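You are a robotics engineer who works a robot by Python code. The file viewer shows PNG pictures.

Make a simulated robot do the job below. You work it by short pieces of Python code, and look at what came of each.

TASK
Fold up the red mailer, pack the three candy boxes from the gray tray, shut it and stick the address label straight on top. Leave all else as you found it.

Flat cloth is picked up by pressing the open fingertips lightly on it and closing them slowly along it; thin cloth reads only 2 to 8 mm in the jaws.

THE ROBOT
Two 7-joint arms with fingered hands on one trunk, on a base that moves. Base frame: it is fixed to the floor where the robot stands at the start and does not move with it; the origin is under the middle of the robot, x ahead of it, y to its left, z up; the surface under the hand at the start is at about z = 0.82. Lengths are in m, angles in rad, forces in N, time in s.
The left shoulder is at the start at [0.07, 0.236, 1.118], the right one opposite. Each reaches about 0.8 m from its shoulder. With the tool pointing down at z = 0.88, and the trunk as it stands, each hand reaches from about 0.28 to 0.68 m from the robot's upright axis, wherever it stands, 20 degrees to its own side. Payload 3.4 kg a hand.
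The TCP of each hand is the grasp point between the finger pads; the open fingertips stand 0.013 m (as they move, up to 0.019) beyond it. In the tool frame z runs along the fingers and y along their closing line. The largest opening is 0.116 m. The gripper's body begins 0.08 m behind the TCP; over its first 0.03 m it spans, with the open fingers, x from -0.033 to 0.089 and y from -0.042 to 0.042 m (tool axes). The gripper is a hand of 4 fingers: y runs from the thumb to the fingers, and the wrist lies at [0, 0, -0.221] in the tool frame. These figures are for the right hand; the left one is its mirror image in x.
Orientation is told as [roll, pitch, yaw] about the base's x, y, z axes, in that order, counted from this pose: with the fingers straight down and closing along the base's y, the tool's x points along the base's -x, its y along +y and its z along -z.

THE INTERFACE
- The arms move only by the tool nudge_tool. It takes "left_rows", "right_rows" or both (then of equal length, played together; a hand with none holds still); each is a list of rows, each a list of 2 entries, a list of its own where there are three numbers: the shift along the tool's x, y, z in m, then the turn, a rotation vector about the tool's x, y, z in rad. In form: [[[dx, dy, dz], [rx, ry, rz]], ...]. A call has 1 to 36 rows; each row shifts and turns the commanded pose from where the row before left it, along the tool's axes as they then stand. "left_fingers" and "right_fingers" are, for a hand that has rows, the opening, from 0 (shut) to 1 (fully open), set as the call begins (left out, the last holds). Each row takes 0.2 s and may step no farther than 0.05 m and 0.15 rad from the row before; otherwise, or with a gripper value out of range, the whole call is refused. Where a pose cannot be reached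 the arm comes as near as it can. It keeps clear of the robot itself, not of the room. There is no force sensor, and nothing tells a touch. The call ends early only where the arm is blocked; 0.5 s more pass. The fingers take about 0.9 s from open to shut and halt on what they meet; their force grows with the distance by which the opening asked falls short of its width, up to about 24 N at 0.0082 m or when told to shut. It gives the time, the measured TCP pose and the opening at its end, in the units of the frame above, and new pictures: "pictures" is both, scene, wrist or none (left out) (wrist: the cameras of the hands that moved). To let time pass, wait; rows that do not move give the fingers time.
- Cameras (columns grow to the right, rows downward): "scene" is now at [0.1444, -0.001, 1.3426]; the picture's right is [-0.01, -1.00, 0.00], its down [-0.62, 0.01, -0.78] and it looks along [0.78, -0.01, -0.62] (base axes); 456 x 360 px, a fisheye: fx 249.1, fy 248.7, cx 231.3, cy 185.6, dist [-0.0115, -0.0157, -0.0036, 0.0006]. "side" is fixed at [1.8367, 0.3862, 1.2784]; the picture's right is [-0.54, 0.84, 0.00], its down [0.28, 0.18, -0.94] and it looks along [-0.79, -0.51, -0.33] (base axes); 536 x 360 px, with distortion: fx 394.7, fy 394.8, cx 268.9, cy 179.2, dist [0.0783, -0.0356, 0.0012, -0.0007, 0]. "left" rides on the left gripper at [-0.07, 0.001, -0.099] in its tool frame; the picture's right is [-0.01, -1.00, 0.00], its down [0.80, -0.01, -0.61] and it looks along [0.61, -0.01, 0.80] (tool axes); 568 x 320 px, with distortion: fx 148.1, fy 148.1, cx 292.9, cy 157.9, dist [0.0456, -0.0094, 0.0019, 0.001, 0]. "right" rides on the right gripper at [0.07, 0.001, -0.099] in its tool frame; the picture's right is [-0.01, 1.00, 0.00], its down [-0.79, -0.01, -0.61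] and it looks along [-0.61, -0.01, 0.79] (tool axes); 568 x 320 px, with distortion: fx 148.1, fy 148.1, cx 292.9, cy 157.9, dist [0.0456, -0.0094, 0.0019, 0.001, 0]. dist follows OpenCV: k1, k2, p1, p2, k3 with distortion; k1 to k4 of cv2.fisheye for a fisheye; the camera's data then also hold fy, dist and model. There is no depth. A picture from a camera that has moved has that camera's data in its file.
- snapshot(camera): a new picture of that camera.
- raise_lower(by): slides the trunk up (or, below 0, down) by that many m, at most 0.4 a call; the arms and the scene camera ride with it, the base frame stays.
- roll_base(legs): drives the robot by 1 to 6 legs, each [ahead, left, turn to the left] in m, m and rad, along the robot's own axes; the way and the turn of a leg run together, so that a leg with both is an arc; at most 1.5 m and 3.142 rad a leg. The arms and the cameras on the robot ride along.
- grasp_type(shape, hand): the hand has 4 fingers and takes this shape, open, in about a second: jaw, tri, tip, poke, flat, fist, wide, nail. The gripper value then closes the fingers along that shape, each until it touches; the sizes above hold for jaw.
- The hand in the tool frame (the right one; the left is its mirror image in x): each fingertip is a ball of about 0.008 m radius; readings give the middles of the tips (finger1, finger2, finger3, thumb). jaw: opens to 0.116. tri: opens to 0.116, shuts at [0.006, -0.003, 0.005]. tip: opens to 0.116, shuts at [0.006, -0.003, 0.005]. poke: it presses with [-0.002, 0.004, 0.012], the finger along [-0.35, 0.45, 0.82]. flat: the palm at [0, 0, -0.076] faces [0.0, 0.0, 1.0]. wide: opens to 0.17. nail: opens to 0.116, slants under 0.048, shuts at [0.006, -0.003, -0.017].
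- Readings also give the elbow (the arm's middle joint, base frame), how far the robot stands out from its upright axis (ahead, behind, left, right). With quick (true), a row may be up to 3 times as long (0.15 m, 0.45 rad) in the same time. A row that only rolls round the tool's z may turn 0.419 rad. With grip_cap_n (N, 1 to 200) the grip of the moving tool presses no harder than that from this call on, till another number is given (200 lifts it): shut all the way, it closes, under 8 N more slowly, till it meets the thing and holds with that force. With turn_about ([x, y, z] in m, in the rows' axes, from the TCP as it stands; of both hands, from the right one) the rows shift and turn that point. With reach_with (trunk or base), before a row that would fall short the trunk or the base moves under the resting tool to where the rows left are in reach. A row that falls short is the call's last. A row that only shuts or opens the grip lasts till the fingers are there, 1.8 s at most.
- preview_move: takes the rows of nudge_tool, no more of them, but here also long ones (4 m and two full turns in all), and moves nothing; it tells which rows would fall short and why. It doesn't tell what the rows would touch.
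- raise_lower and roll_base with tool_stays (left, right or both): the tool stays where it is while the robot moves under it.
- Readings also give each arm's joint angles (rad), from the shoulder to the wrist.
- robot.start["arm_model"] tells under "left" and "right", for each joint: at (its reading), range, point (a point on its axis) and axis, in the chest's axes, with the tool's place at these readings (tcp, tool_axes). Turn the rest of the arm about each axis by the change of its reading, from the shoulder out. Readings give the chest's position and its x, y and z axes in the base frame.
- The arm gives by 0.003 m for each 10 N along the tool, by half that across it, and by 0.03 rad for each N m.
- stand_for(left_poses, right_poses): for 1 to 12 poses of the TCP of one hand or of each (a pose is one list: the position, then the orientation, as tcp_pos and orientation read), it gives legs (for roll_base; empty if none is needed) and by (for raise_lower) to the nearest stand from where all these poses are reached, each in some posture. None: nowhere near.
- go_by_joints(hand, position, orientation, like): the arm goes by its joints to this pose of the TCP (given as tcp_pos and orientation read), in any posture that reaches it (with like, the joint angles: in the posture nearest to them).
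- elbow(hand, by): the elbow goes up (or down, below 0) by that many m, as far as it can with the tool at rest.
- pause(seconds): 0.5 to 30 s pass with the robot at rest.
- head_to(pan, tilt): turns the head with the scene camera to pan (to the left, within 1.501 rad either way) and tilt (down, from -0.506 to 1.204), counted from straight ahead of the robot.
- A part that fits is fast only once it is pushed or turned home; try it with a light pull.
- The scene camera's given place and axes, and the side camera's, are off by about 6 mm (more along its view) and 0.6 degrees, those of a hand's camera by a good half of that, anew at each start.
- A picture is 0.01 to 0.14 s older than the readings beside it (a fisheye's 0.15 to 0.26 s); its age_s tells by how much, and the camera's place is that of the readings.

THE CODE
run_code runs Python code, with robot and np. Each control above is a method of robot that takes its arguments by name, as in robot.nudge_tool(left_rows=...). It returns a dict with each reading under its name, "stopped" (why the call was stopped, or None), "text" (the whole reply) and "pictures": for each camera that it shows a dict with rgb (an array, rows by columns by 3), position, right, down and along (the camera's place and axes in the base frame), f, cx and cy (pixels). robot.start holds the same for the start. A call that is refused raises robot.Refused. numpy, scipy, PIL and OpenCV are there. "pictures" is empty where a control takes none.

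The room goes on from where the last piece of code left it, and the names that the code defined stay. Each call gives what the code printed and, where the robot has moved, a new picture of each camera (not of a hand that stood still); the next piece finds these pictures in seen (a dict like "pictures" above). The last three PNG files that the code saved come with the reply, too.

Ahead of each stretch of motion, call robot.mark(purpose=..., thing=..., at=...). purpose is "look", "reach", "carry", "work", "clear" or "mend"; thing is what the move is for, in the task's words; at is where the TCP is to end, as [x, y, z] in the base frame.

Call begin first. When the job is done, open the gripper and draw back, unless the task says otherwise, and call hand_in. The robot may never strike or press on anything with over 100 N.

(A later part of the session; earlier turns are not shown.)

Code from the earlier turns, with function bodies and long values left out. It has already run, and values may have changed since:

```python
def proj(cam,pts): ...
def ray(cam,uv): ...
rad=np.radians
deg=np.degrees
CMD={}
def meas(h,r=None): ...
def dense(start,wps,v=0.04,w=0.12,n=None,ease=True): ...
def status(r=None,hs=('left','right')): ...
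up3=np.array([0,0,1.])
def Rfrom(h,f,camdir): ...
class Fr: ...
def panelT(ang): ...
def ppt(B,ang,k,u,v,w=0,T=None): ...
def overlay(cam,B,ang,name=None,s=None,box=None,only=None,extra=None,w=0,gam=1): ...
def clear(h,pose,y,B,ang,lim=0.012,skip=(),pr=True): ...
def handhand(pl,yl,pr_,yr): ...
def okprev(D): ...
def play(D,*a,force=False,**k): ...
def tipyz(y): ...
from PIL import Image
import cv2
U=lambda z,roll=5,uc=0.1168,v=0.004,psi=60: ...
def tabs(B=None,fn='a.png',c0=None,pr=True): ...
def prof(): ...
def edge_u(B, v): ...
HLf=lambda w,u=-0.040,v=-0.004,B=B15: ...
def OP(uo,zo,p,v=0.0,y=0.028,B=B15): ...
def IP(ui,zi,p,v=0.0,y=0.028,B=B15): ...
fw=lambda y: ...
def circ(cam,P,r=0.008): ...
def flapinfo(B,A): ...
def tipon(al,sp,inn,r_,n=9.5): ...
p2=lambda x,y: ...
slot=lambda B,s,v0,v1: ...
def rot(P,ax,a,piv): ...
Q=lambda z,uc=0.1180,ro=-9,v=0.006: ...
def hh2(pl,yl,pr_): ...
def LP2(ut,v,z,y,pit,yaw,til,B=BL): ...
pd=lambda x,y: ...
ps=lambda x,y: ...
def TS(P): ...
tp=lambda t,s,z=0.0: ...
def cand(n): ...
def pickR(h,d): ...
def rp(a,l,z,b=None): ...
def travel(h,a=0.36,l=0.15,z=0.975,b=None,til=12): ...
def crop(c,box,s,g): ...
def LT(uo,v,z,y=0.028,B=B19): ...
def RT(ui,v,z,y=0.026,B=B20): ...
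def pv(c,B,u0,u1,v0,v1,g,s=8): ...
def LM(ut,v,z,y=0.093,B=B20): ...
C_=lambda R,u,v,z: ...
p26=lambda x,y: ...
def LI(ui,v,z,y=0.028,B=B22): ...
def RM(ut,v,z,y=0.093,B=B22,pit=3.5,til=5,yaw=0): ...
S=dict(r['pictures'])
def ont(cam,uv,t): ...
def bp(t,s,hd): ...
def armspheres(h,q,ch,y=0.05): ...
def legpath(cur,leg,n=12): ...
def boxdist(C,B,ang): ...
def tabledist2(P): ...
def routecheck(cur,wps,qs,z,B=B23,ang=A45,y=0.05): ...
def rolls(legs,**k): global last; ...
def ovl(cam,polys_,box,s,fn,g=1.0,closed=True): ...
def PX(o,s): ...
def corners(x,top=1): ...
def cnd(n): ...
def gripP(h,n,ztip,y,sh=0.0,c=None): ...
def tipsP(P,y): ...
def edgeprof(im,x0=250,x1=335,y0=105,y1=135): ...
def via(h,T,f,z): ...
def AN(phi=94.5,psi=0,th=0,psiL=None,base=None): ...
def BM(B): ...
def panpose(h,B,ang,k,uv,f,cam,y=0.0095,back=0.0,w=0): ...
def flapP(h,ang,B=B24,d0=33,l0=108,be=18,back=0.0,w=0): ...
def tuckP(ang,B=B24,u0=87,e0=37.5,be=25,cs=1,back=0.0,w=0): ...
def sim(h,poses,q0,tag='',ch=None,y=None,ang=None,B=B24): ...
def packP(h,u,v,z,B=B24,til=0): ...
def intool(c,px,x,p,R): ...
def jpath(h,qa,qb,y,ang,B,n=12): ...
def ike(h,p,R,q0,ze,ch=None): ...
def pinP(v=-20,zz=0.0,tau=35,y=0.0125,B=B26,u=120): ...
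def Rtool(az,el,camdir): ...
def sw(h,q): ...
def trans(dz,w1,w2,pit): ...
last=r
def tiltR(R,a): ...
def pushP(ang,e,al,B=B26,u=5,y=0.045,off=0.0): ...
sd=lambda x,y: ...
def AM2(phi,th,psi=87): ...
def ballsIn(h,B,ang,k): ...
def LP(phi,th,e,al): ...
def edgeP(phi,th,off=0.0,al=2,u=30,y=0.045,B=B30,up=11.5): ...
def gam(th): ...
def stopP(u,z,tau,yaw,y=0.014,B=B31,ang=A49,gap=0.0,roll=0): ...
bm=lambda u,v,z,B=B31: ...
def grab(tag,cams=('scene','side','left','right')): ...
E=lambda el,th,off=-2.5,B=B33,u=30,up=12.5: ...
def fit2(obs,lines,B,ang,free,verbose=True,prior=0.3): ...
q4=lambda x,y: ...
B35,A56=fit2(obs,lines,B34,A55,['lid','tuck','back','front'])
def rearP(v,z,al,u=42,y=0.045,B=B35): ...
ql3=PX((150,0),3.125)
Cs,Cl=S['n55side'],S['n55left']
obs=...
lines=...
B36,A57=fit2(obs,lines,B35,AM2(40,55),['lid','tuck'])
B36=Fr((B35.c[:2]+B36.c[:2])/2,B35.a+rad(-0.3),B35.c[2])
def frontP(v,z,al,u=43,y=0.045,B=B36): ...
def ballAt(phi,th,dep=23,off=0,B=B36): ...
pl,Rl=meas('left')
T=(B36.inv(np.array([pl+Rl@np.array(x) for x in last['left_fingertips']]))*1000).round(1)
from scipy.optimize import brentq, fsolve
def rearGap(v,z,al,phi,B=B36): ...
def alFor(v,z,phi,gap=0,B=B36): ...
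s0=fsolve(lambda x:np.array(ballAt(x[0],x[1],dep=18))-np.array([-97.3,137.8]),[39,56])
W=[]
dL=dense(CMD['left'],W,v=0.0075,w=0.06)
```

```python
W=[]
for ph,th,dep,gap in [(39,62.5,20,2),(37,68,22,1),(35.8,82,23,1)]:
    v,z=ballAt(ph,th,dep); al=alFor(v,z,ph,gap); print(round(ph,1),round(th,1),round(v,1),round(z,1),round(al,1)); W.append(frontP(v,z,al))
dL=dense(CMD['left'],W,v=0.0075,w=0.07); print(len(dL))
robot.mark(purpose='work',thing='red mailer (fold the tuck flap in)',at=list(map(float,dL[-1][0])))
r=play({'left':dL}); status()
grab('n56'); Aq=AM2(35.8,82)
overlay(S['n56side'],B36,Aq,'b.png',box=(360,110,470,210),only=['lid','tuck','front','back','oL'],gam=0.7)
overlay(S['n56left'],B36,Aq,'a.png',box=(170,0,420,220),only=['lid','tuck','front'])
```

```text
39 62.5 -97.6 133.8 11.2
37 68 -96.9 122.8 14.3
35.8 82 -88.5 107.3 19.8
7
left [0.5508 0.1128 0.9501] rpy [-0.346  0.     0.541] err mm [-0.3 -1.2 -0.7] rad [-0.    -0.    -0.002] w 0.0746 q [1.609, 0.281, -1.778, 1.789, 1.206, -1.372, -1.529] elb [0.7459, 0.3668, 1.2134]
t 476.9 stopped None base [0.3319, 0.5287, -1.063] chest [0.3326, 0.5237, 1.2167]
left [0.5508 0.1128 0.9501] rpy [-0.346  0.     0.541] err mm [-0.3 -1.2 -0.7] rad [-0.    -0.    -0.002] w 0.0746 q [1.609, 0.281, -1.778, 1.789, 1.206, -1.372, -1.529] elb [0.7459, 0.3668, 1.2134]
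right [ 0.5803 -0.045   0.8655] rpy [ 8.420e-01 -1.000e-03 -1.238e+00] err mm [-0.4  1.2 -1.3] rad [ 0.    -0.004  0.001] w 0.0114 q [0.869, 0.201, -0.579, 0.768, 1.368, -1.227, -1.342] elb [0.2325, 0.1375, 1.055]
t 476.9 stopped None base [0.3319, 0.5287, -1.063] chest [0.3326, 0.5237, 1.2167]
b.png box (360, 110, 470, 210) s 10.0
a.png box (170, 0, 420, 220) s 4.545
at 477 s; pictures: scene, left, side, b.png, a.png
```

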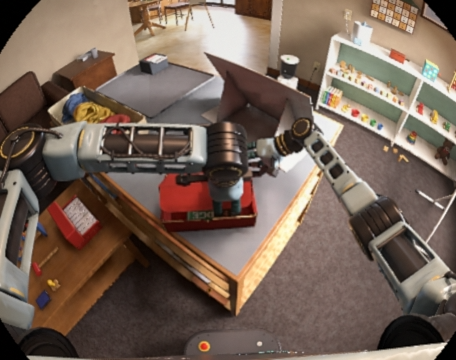

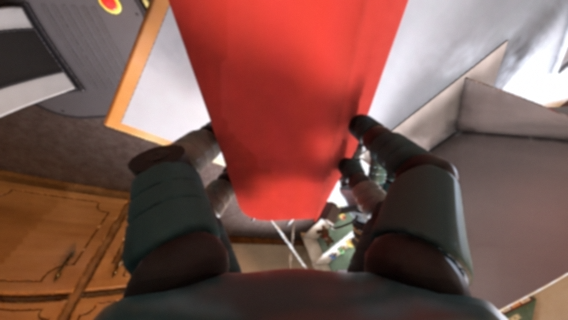

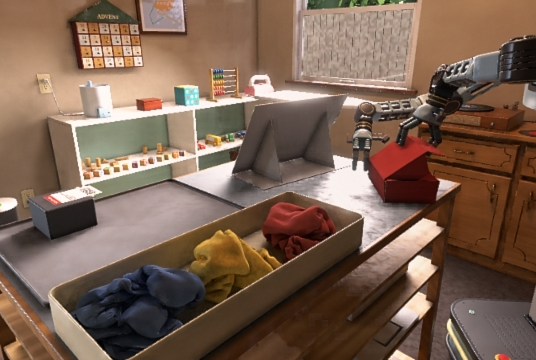

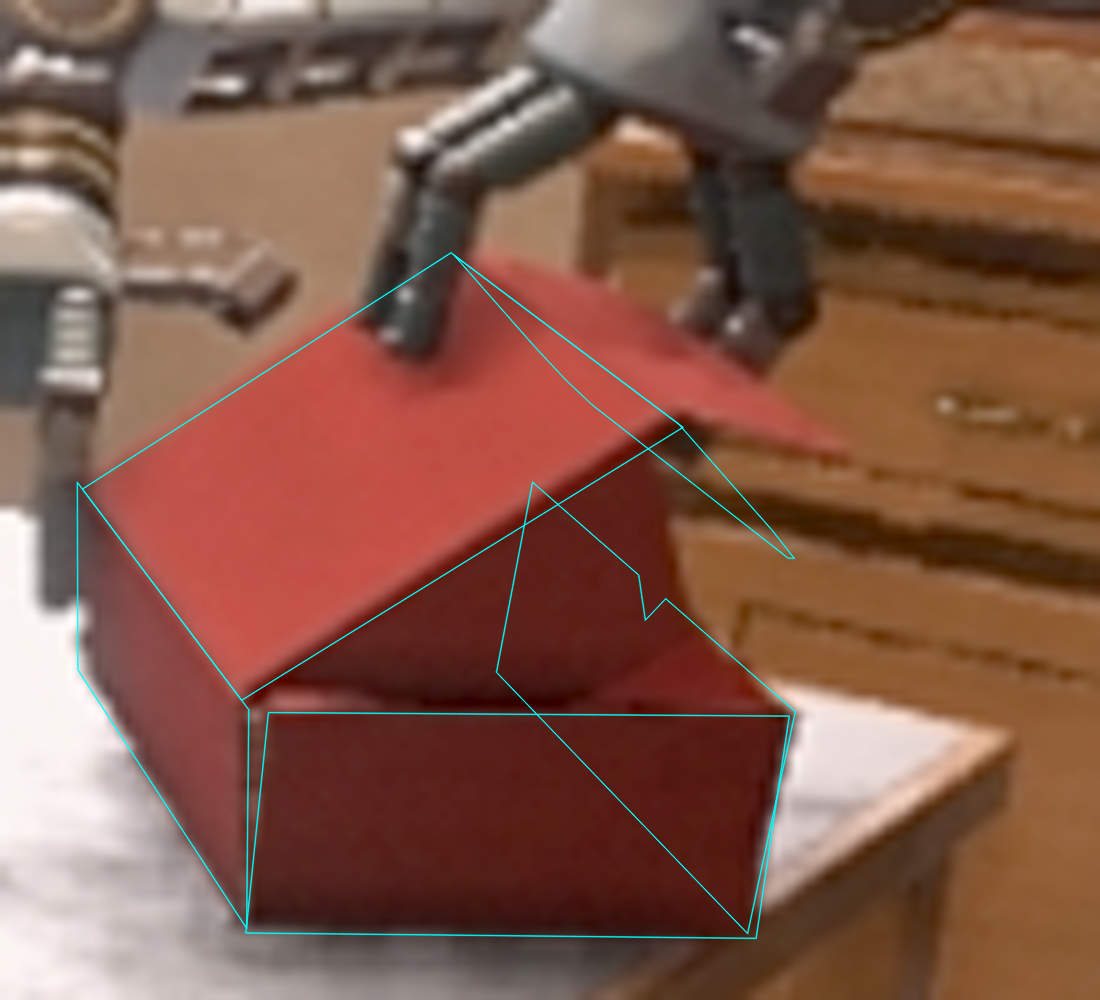

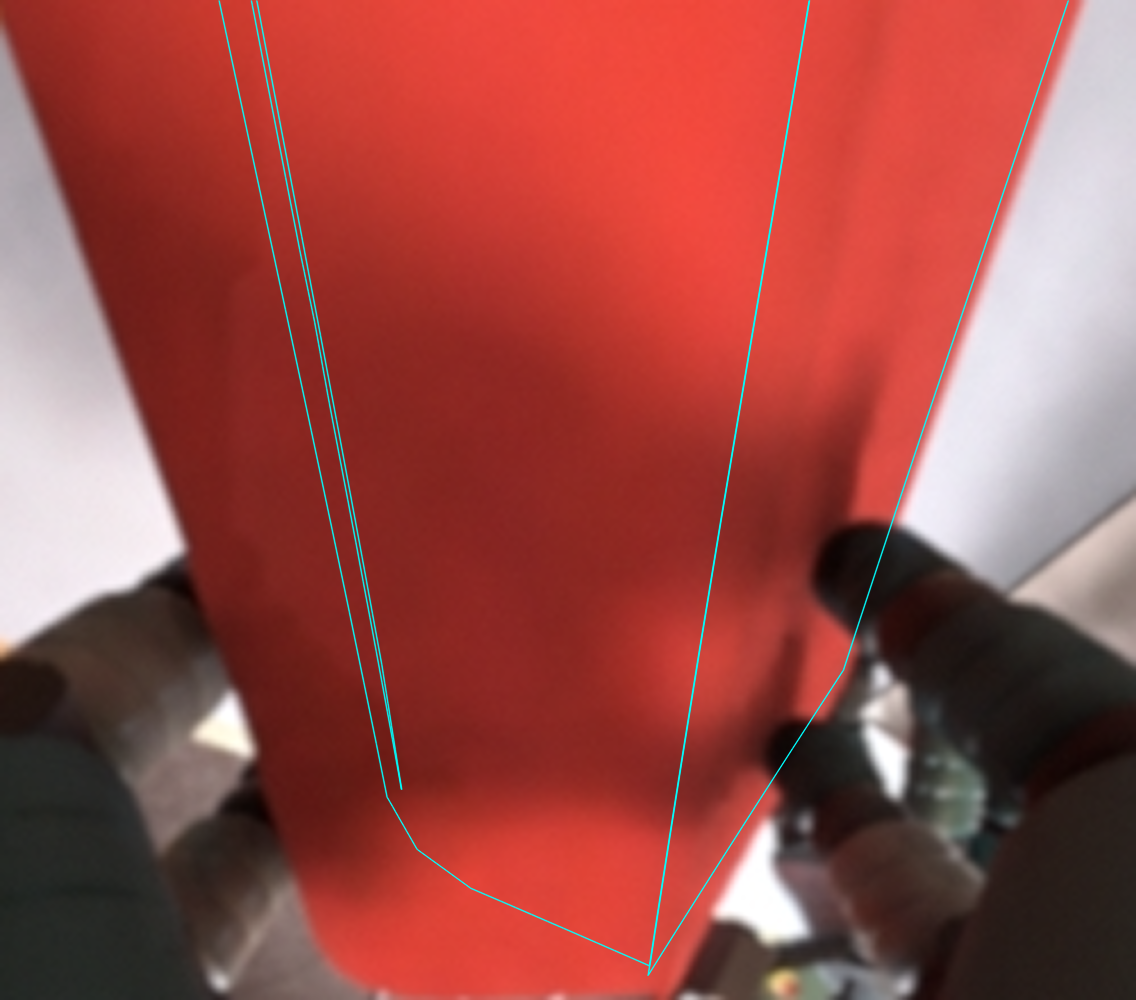

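```python
def rededge(cam,rows,x0,x1,rising=True):
    im=cam['rgb'].astype(float); out=[]
    for y in rows:
        a=im[y,x0:x1]; s=(a[:,0]-a[:,1])/(a.sum(1)+30); g=im[y,x0:x1,1]
        d=np.diff(s)*(1 if rising else -1); i=d.argmax(); j=np.arange(max(i-3,0),min(i+4,len(d)))
        dg=np.abs(np.diff(g))[j]; out.append((x0+(dg*(j+0.5)).sum()/dg.sum(),y))
    return np.array(out)
def lineplane(cam,px,B,w=None):
    """rays through px -> their direction angle in the v-z plane, and the camera's (v,z)"""
    d=np.array([ray(cam,p)[0] for p in px]); dv=d@B.v; dz=d[:,2]; c=B.inv(cam['position'])*1000
    return c,deg(np.arctan2(dv,-dz)),d@B.u/np.hypot(dv,dz)
for tag,rows,x0,x1 in [('n55',range(4,100,12),200,245),('n56',range(4,115,12),160,225)]:
    px=rededge(S[tag+'left'],rows,x0,x1); c,an,sl=lineplane(S[tag+'left'],px,B36); print(tag,c.round(1),an.round(2),sl.round(2))
qs5=PX((360,110),10); ql4=PX((170,0),4.545); q5=lambda x,y:qs5(x+4,y+5)
Cs,Cl=S['n56side'],S['n56left']
obs=[(Cs,'oL',(-119.1,72.5,-1.5),q5(238,920)),(Cs,'oL',(-119.1,-72.5,-1.5),q5(752,924)),(Cs,'front',(-115.6,-140,-1.5),q5(790,702)),(Cs,'lid',(-107.4,279.8,-1.5),q5(682,411)),
(Cs,'tuck',(-94,340,0),q5(850,454)),(Cl,'lid',(107.4,279.8,-1.5),ql4(668,1000))]
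lines=[(Cl,'tuck',(-84,343,-1.5),(84,343,-1.5),p) for p in px[::3]]+[(Cl,'back',(-115,139.6,-1.5),(115,139.6,-1.5),ql4(1083,0)),(Cl,'back',(-115,139.6,-1.5),(115,139.6,-1.5),ql4(915,490))]
B37,A58=fit2(obs,lines,B36,AM2(37,52),['lid','tuck'])
print('edge',(B36.inv(ppt(B37,A58,'tuck',43,343,-1.5))*1000).round(1)); clear('left',meas('left'),0.045,B37,A58)
overlay(Cs,B37,A58,'b.png',box=(385,125,455,175),only=['lid','tuck'],gam=0.7)
overlay(Cl,B37,A58,'a.png',box=(120,0,420,260),only=['lid','tuck'],gam=0.7)
overlay(S['n56scene'],B37,A58,'c.png',box=(150,160,270,240),only=['lid','tuck','front'],gam=0.7)
```

```text
n55 [-22.3 -90.9 246.1] [-0.52 -0.52 -0.56 -0.55 -0.55 -0.58 -0.63 -0.62] [-0.11 -0.08 -0.04  0.01  0.05  0.1   0.16  0.22]
n56 [-20.9 -82.  216.2] [ -9.85  -9.84  -9.85  -9.86  -9.92  -9.97  -9.99 -10.   -10.04 -10.05] [-0.1  -0.07 -0.03  0.01  0.05  0.1   0.15  0.2   0.27  0.33]
c [0.6081 0.0909 0.8235] a -148.42 {'lid': 58.4, 'tuck': 50.9} phi 36.4 res [[-0.2, 0.2], [-0.9, 0.2], [-0.5, -0.3], [-1.9, -0.4], [0.1, -0.4], [-0.2, -0.9]] [-0.6 -0.3  0.5  0.9 -1.3 -1. ] shift [6.2 1.4 0. ] 0.5
edge [ 50.  -95.6 135.3]
   left lid: tipb- -1, tipc- -1, distb- 4, distc- 4 | tuck: distc+ -2, distb+ -2
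b.png box (385, 125, 455, 175) s 20.0
a.png box (120, 0, 420, 260) s 3.846
c.png box (150, 160, 270, 240) s 12.5
at 477 s; pictures: b.png, a.png, c.png
```

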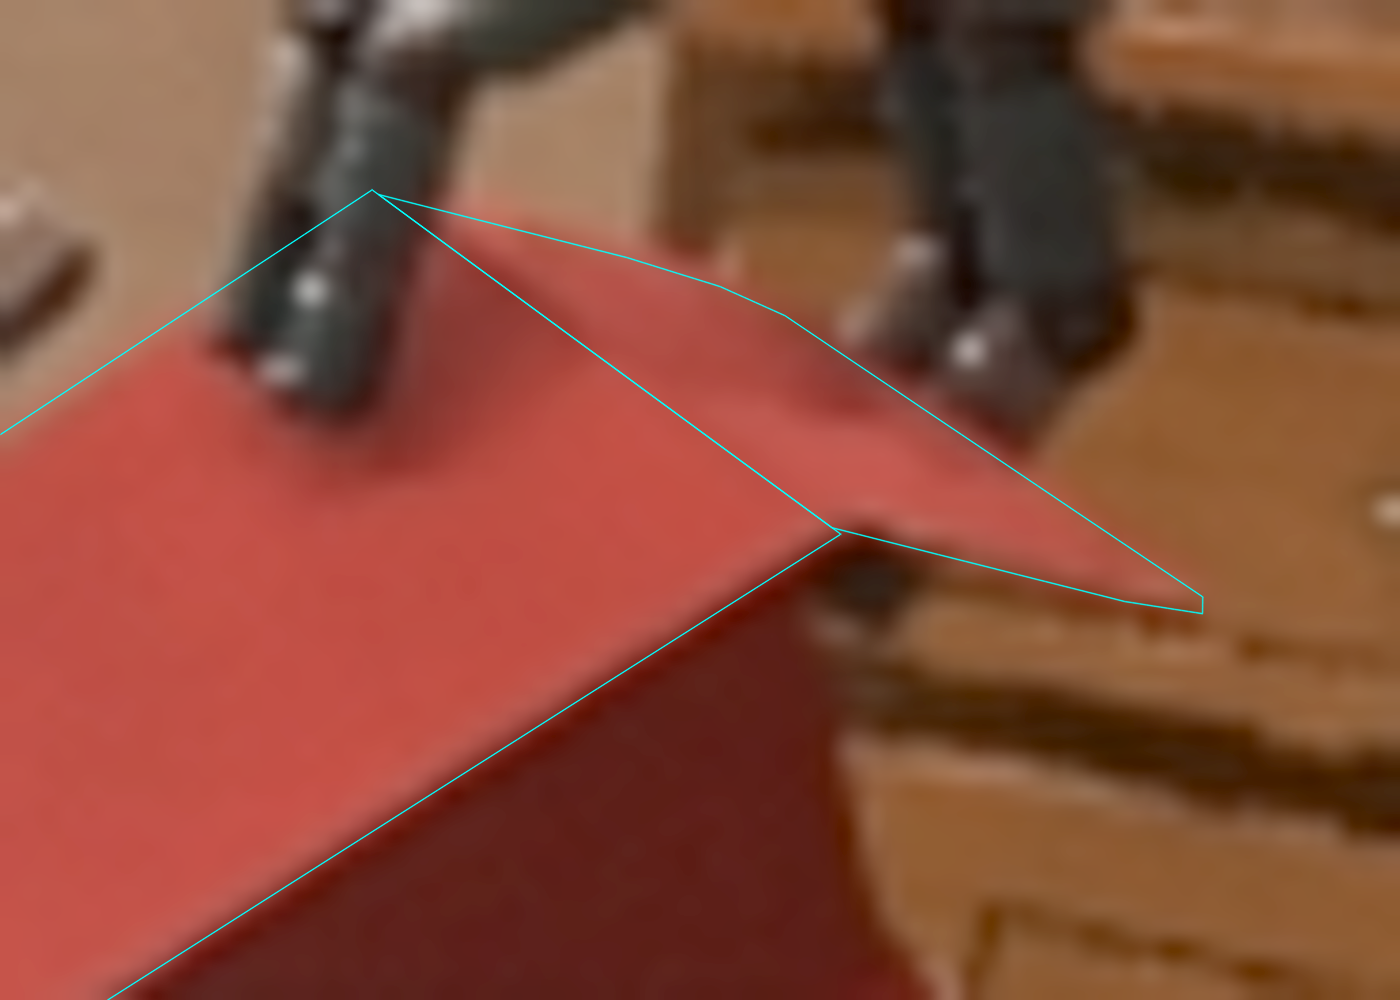

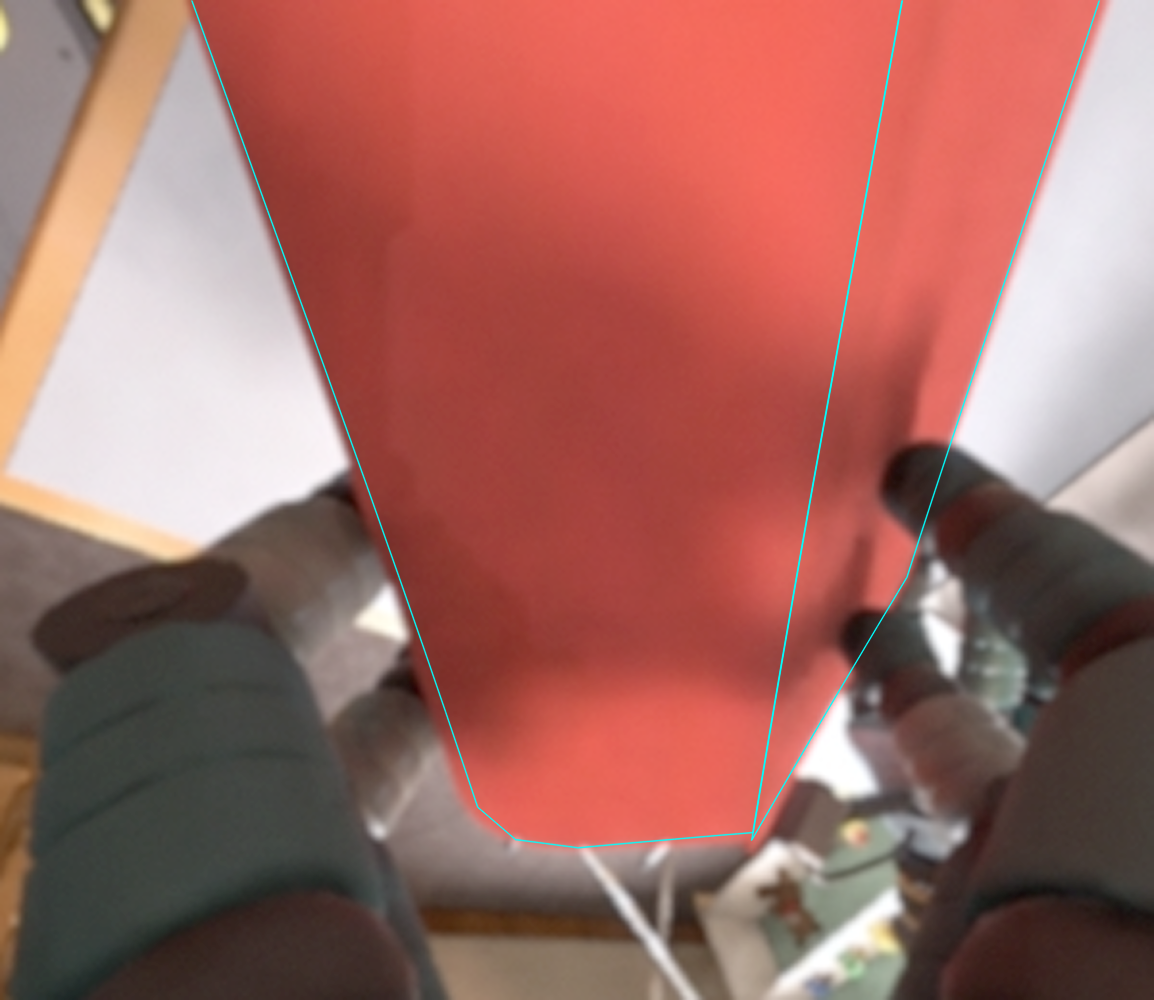

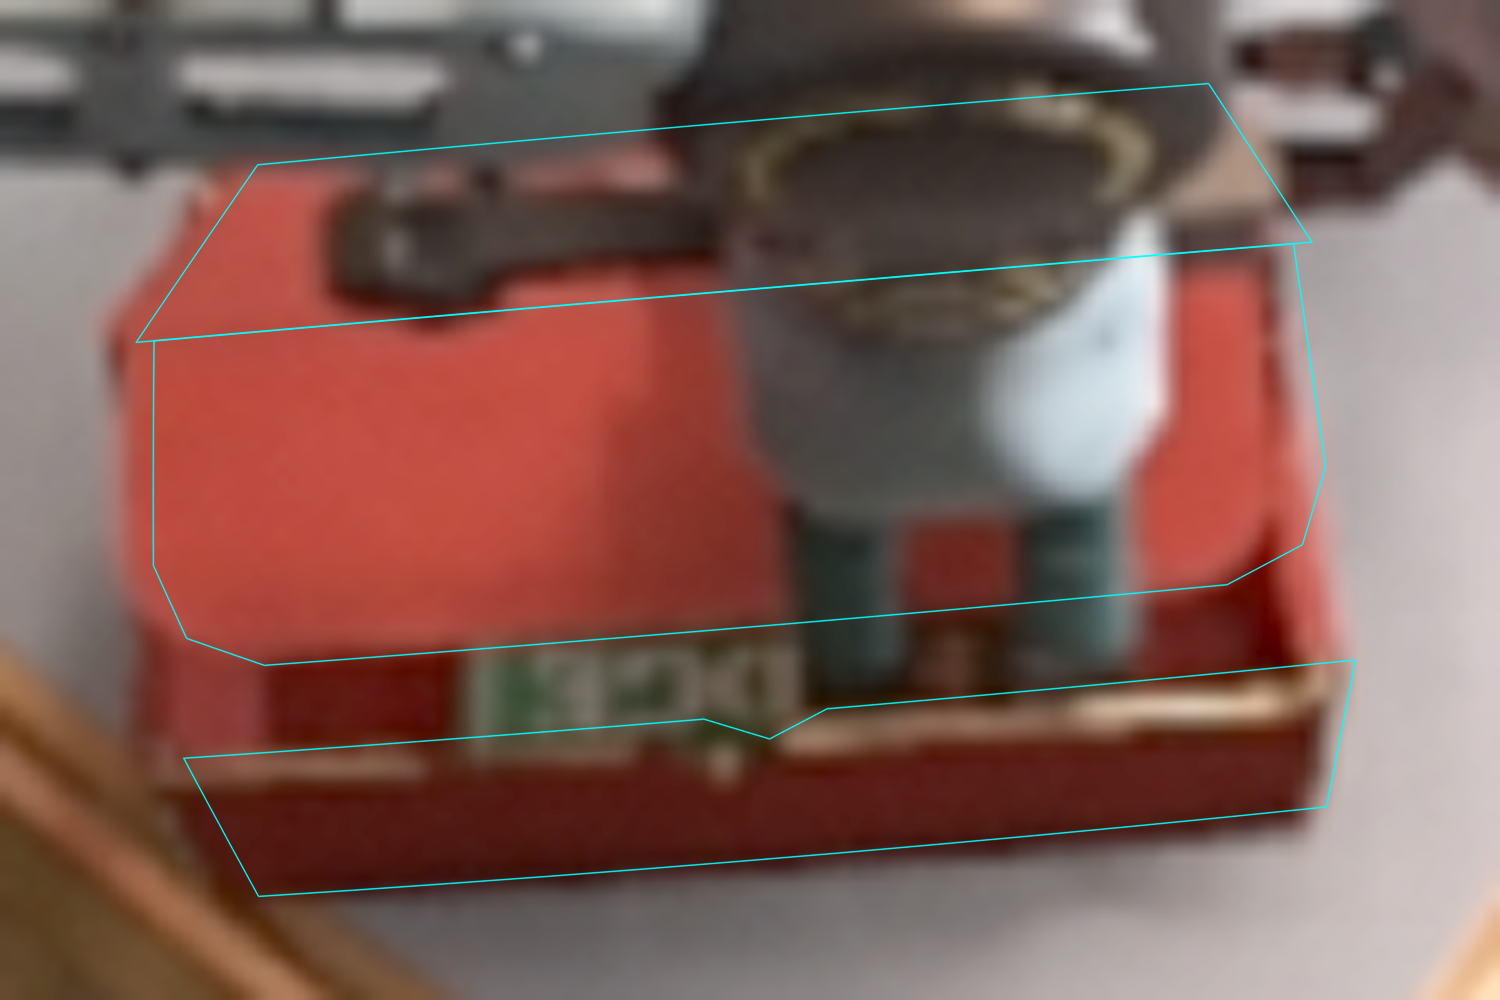

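```python
W=[frontP(-100,116,21),frontP(-112,131,22),frontP(-112.5,145,21)]
dL=dense(CMD['left'],W,v=0.011)
for P in dL: print((B36.inv(P[0]+P[1]@np.array([0,0.045,0.005]))*1000).round(0),end=' '); clear('left',P,0.045,B36,AM2(36.5,51),lim=0.015)
robot.mark(purpose='mend',thing='red mailer (tuck flap edge)',at=list(map(float,dL[-1][0])))
r=play({'left':dL}); status()
grab('n57')
px=rededge(S['n57left'],range(4,110,12),205,270); c,an,sl=lineplane(S['n57left'],px,B36); print(c.round(1),an.round(2),sl.round(2))
overlay(S['n57side'],B36,AM2(36.5,51),'b.png',box=(385,125,455,175),only=['lid','tuck'],gam=0.7,w=-1.5)
overlay(S['n57left'],B36,AM2(36.5,51),'a.png',box=(190,0,420,220),only=['lid','tuck'],w=-1.5)
```

```text
[ 43. -92. 110.]    left lid: tipc- -0, tipb- -0, distb- 5, distc- 5 | tuck: distb+ -1, distc+ -1
[  43. -100.  116.]    left lid: tipb- 1, tipc- 1, distc- 6, distb- 6 | tuck: distb+ 2, distc+ 2, tipc+ 9, tipb+ 9
[  43. -107.  122.]    left lid: tipb- 2, tipc- 2, distb- 7, distc- 7 | tuck: tipb- 4, tipc- 4, distc+ 6, distb+ 6
[  43. -112.  130.]    left lid: tipb- 6, tipc- 6, distc- 12, distb- 12 | tuck: tipc- 6, tipb- 6, tipc+ 6, tipb+ 6
[  43. -112.  140.]    left lid: tipb- 14, tipc- 14 | tuck: tipb+ 7, tipc+ 7, distc+ 13, distb+ 13
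[  43. -112.  145.]    left tuck: tipb+ 10, tipc+ 10
left [0.5395 0.1344 0.989 ] rpy [-0.374 -0.002  0.541] err mm [ 1.  -0.5 -0.3] rad [-0.005 -0.006 -0.002] w 0.0739 q [1.702, 0.298, -1.735, 1.909, 1.269, -1.445, -1.457] elb [0.7477, 0.3714, 1.2374]
t 478.6 stopped None base [0.3319, 0.5287, -1.063] chest [0.3323, 0.522, 1.2115]
left [0.5395 0.1344 0.989 ] rpy [-0.374 -0.002  0.541] err mm [ 1.  -0.5 -0.3] rad [-0.005 -0.006 -0.002] w 0.0739 q [1.702, 0.298, -1.735, 1.909, 1.269, -1.445, -1.457] elb [0.7477, 0.3714, 1.2374]
right [ 0.5804 -0.0449  0.8655] rpy [ 8.420e-01 -1.000e-03 -1.238e+00] err mm [-0.3  1.3 -1.3] rad [ 0.    -0.004  0.001] w 0.012 q [0.867, 0.206, -0.579, 0.787, 1.367, -1.232, -1.326] elb [0.2288, 0.1374, 1.0536]
t 478.6 stopped None base [0.3319, 0.5287, -1.063] chest [0.3323, 0.522, 1.2115]
[ -21.  -107.1  253.8] [6.09 6.07 6.03 5.97 5.99 5.95 5.97 5.89 5.86] [-0.13 -0.09 -0.05 -0.    0.05  0.1   0.15  0.22  0.29]
b.png box (385, 125, 455, 175) s 20.0
a.png box (190, 0, 420, 220) s 4.545
at 479 s; pictures: scene, left, side, b.png, a.png
```

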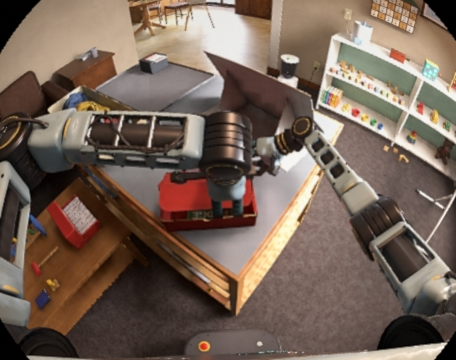

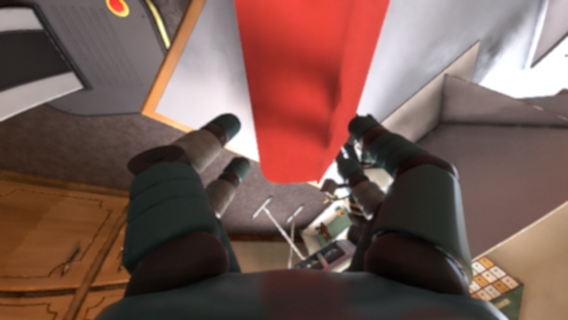

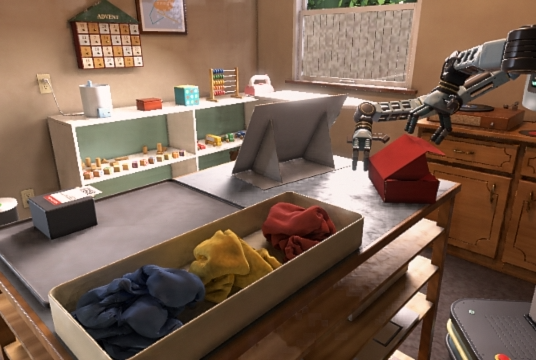

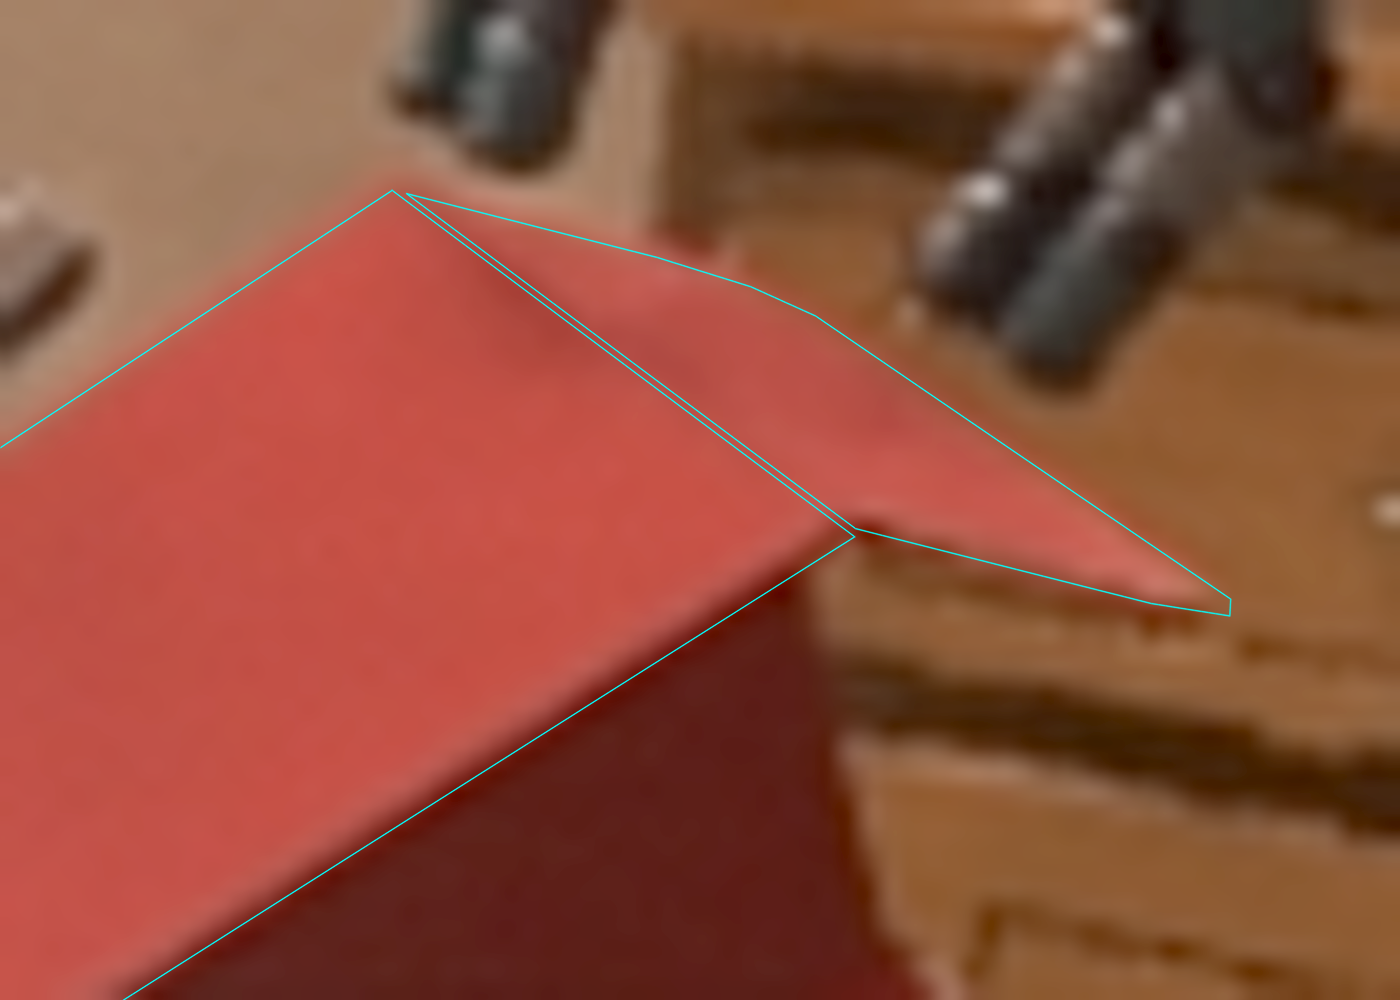

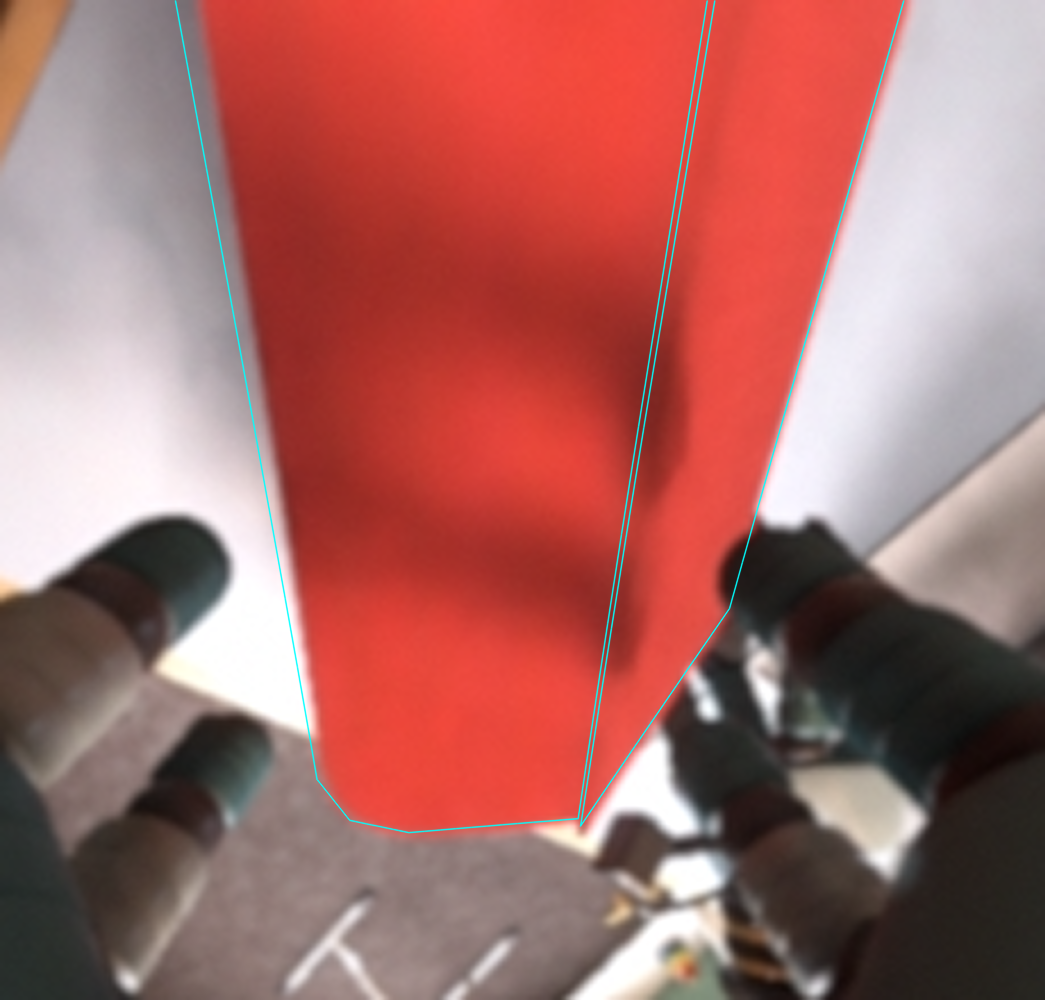

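```python
Cs=S['n57side']; pl,Rl=meas('left'); tips=np.array([pl+Rl@np.array(x) for x in last['left_fingertips']]); print((B36.inv(tips)*1000).round(1))
box=(405,122,455,162); s=28
im=cv2.resize(Cs['rgb'][box[1]:box[3],box[0]:box[2]],None,fx=s,fy=s,interpolation=cv2.INTER_CUBIC); im=(255*(im/255.)**0.7).astype(np.uint8)
f=lambda P:((proj(Cs,P)-np.array(box[:2])+0.5)*s-0.5)
for t in tips:
    c=f(t); cv2.circle(im,tuple(c.astype(int)),int(0.008*394.7/((t-Cs['position'])@Cs['along'])*s),(0,255,0),1)
for z,col in [(132,(0,255,255)),(136,(255,255,0)),(140,(255,0,255))]:
    a,b=f(bm(-84,-95,z,B36)),f(bm(84,-95,z,B36)); cv2.line(im,tuple(a.astype(int)),tuple(b.astype(int)),col,1)
Image.fromarray(im).save('a.png')
rgb=Cs['rgb'].astype(float); red=(rgb[...,0]-rgb[...,1])/(rgb.sum(2)+20)
for x in (431,433,436,439,441,443):
    ys=np.arange(134,156); v=red[ys,x]; zz=[proj(Cs,np.array([bm(u,-95,z,B36) for u in np.linspace(-100,100,50)])) for z in (132,136,140)]
    print(x,[round(float(np.interp(x,p[::-1,0],p[::-1,1])),1) for p in zz],dict(zip(ys.tolist(),(v*100).round().astype(int).tolist())))
```

```text
[[  23.2 -113.1  144. ]
 [  61.1 -111.6  145.4]
 [  62.5  -28.1  178.6]
 [  24.4  -27.3  177.3]]
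431 [145.9, 144.5, 143.1] {134: 19, 135: 17, 136: 11, 137: 9, 138: 11, 139: 20, 140: 21, 141: 22, 142: 25, 143: 29, 144: 33, 145: 36, 146: 38, 147: 40, 148: 40, 149: 41, 150: 38, 151: 33, 152: 41, 153: 27, 154: 27, 155: 23}
433 [147.3, 145.9, 144.5] {134: 5, 135: 7, 136: 7, 137: 8, 138: 9, 139: 14, 140: 19, 141: 16, 142: 18, 143: 22, 144: 28, 145: 33, 146: 34, 147: 38, 148: 41, 149: 41, 150: 40, 151: 35, 152: 33, 153: 29, 154: 31, 155: 22}
436 [149.3, 147.9, 146.5] {134: 14, 135: 10, 136: 10, 137: 8, 138: 5, 139: 1, 140: 1, 141: 4, 142: 11, 143: 23, 144: 21, 145: 20, 146: 26, 147: 33, 148: 34, 149: 37, 150: 39, 151: 39, 152: 34, 153: 34, 154: 31, 155: 27}
439 [151.4, 150.0, 148.5] {134: 11, 135: 5, 136: 3, 137: 2, 138: 2, 139: 3, 140: 5, 141: 11, 142: 18, 143: 27, 144: 24, 145: 21, 146: 23, 147: 25, 148: 28, 149: 32, 150: 33, 151: 35, 152: 36, 153: 32, 154: 35, 155: 35}
441 [152.8, 151.4, 149.9] {134: 5, 135: 5, 136: 9, 137: 10, 138: 13, 139: 13, 140: 19, 141: 20, 142: 18, 143: 21, 144: 22, 145: 24, 146: 24, 147: 25, 148: 26, 149: 26, 150: 31, 151: 34, 152: 33, 153: 32, 154: 34, 155: 38}
443 [154.2, 152.7, 151.2] {134: 7, 135: 9, 136: 18, 137: 25, 138: 27, 139: 20, 140: 18, 141: 21, 142: 25, 143: 25, 144: 24, 145: 25, 146: 24, 147: 25, 148: 25, 149: 24, 150: 25, 151: 28, 152: 32, 153: 29, 154: 26, 155: 39}
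at 479 s; pictures: a.png
```

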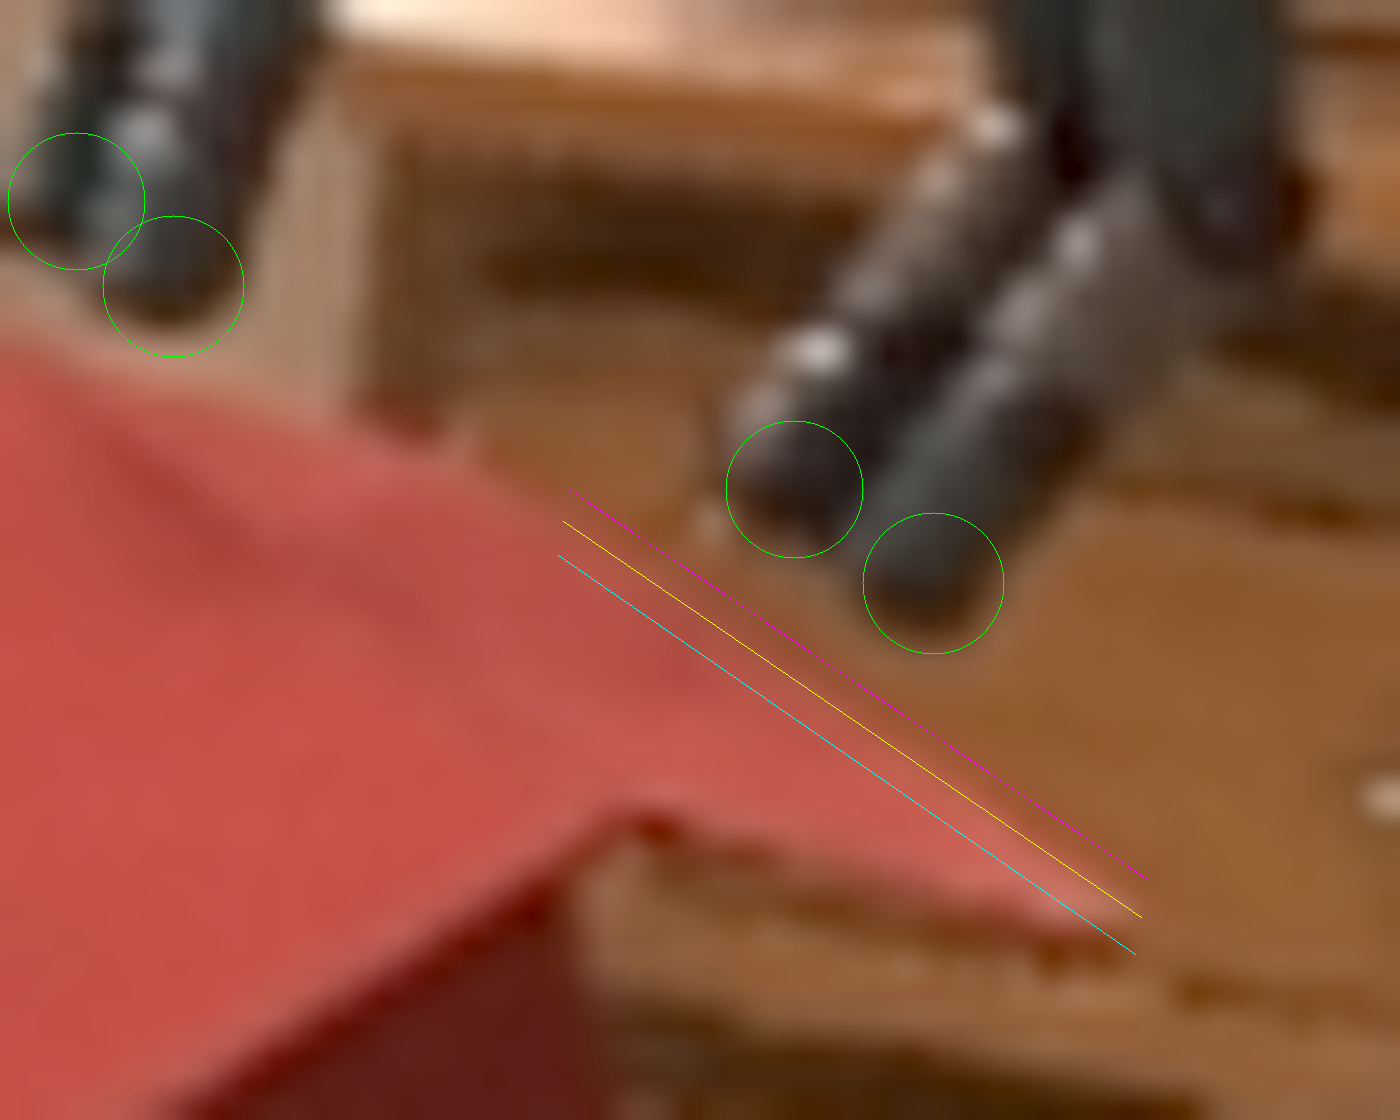

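```python
def ballAt2(ph,th,dep=33):
    v,z=ballAt(ph,th,dep); return v+1.0,z
print(ballAt2(36.8,51.5))
W=[frontP(-102,140.5,21)]
for ph,th in [(39.3,63),(38.3,73),(36.3,84)]:
    v,z=ballAt2(ph,th); print(ph,th,round(v,1),round(z,1),round(rearGap(v,z,21.5,ph),1)); W.append(frontP(v,z,21.5))
dL=dense(CMD['left'],W,v=0.006); print(len(dL))
robot.mark(purpose='work',thing='red mailer (fold the tuck flap in)',at=list(map(float,dL[-1][0])))
r=play({'left':dL}); status()
grab('n58'); Aq=AM2(36.3,84)
overlay(S['n58side'],B36,Aq,'b.png',box=(360,110,470,210),only=['lid','tuck','front','back','oL'],gam=0.7)
overlay(S['n58left'],B36,Aq,'a.png',box=(170,0,420,230),only=['lid','tuck','front'])
```

```text
(np.float64(-101.9901256265142), np.float64(140.3159365020595))
39.3 63 -95.2 135.7 13.5
38.3 73 -91.1 123.2 8.5
36.3 84 -85.0 108.4 4.5
10
left [0.5526 0.1108 0.9518] rpy [-0.374 -0.002  0.541] err mm [-0.1 -0.7 -1.2] rad [ 0.002 -0.001 -0.002] w 0.073 q [1.63, 0.281, -1.789, 1.801, 1.197, -1.37, -1.515] elb [0.7423, 0.3673, 1.2179]
t 481.2 stopped None base [0.3319, 0.5287, -1.063] chest [0.3321, 0.5223, 1.2115]
left [0.5526 0.1108 0.9518] rpy [-0.374 -0.002  0.541] err mm [-0.1 -0.7 -1.2] rad [ 0.002 -0.001 -0.002] w 0.073 q [1.63, 0.281, -1.789, 1.801, 1.197, -1.37, -1.515] elb [0.7423, 0.3673, 1.2179]
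right [ 0.5804 -0.0447  0.8656] rpy [ 8.420e-01 -1.000e-03 -1.238e+00] err mm [-0.3  1.5 -1.2] rad [ 0.    -0.004  0.001] w 0.012 q [0.867, 0.206, -0.579, 0.787, 1.367, -1.232, -1.326] elb [0.2288, 0.1374, 1.0536]
t 481.2 stopped None base [0.3319, 0.5287, -1.063] chest [0.3321, 0.5223, 1.2115]
b.png box (360, 110, 470, 210) s 10.0
a.png box (170, 0, 420, 230) s 4.348
at 481 s; pictures: scene, left, side, b.png, a.png
```

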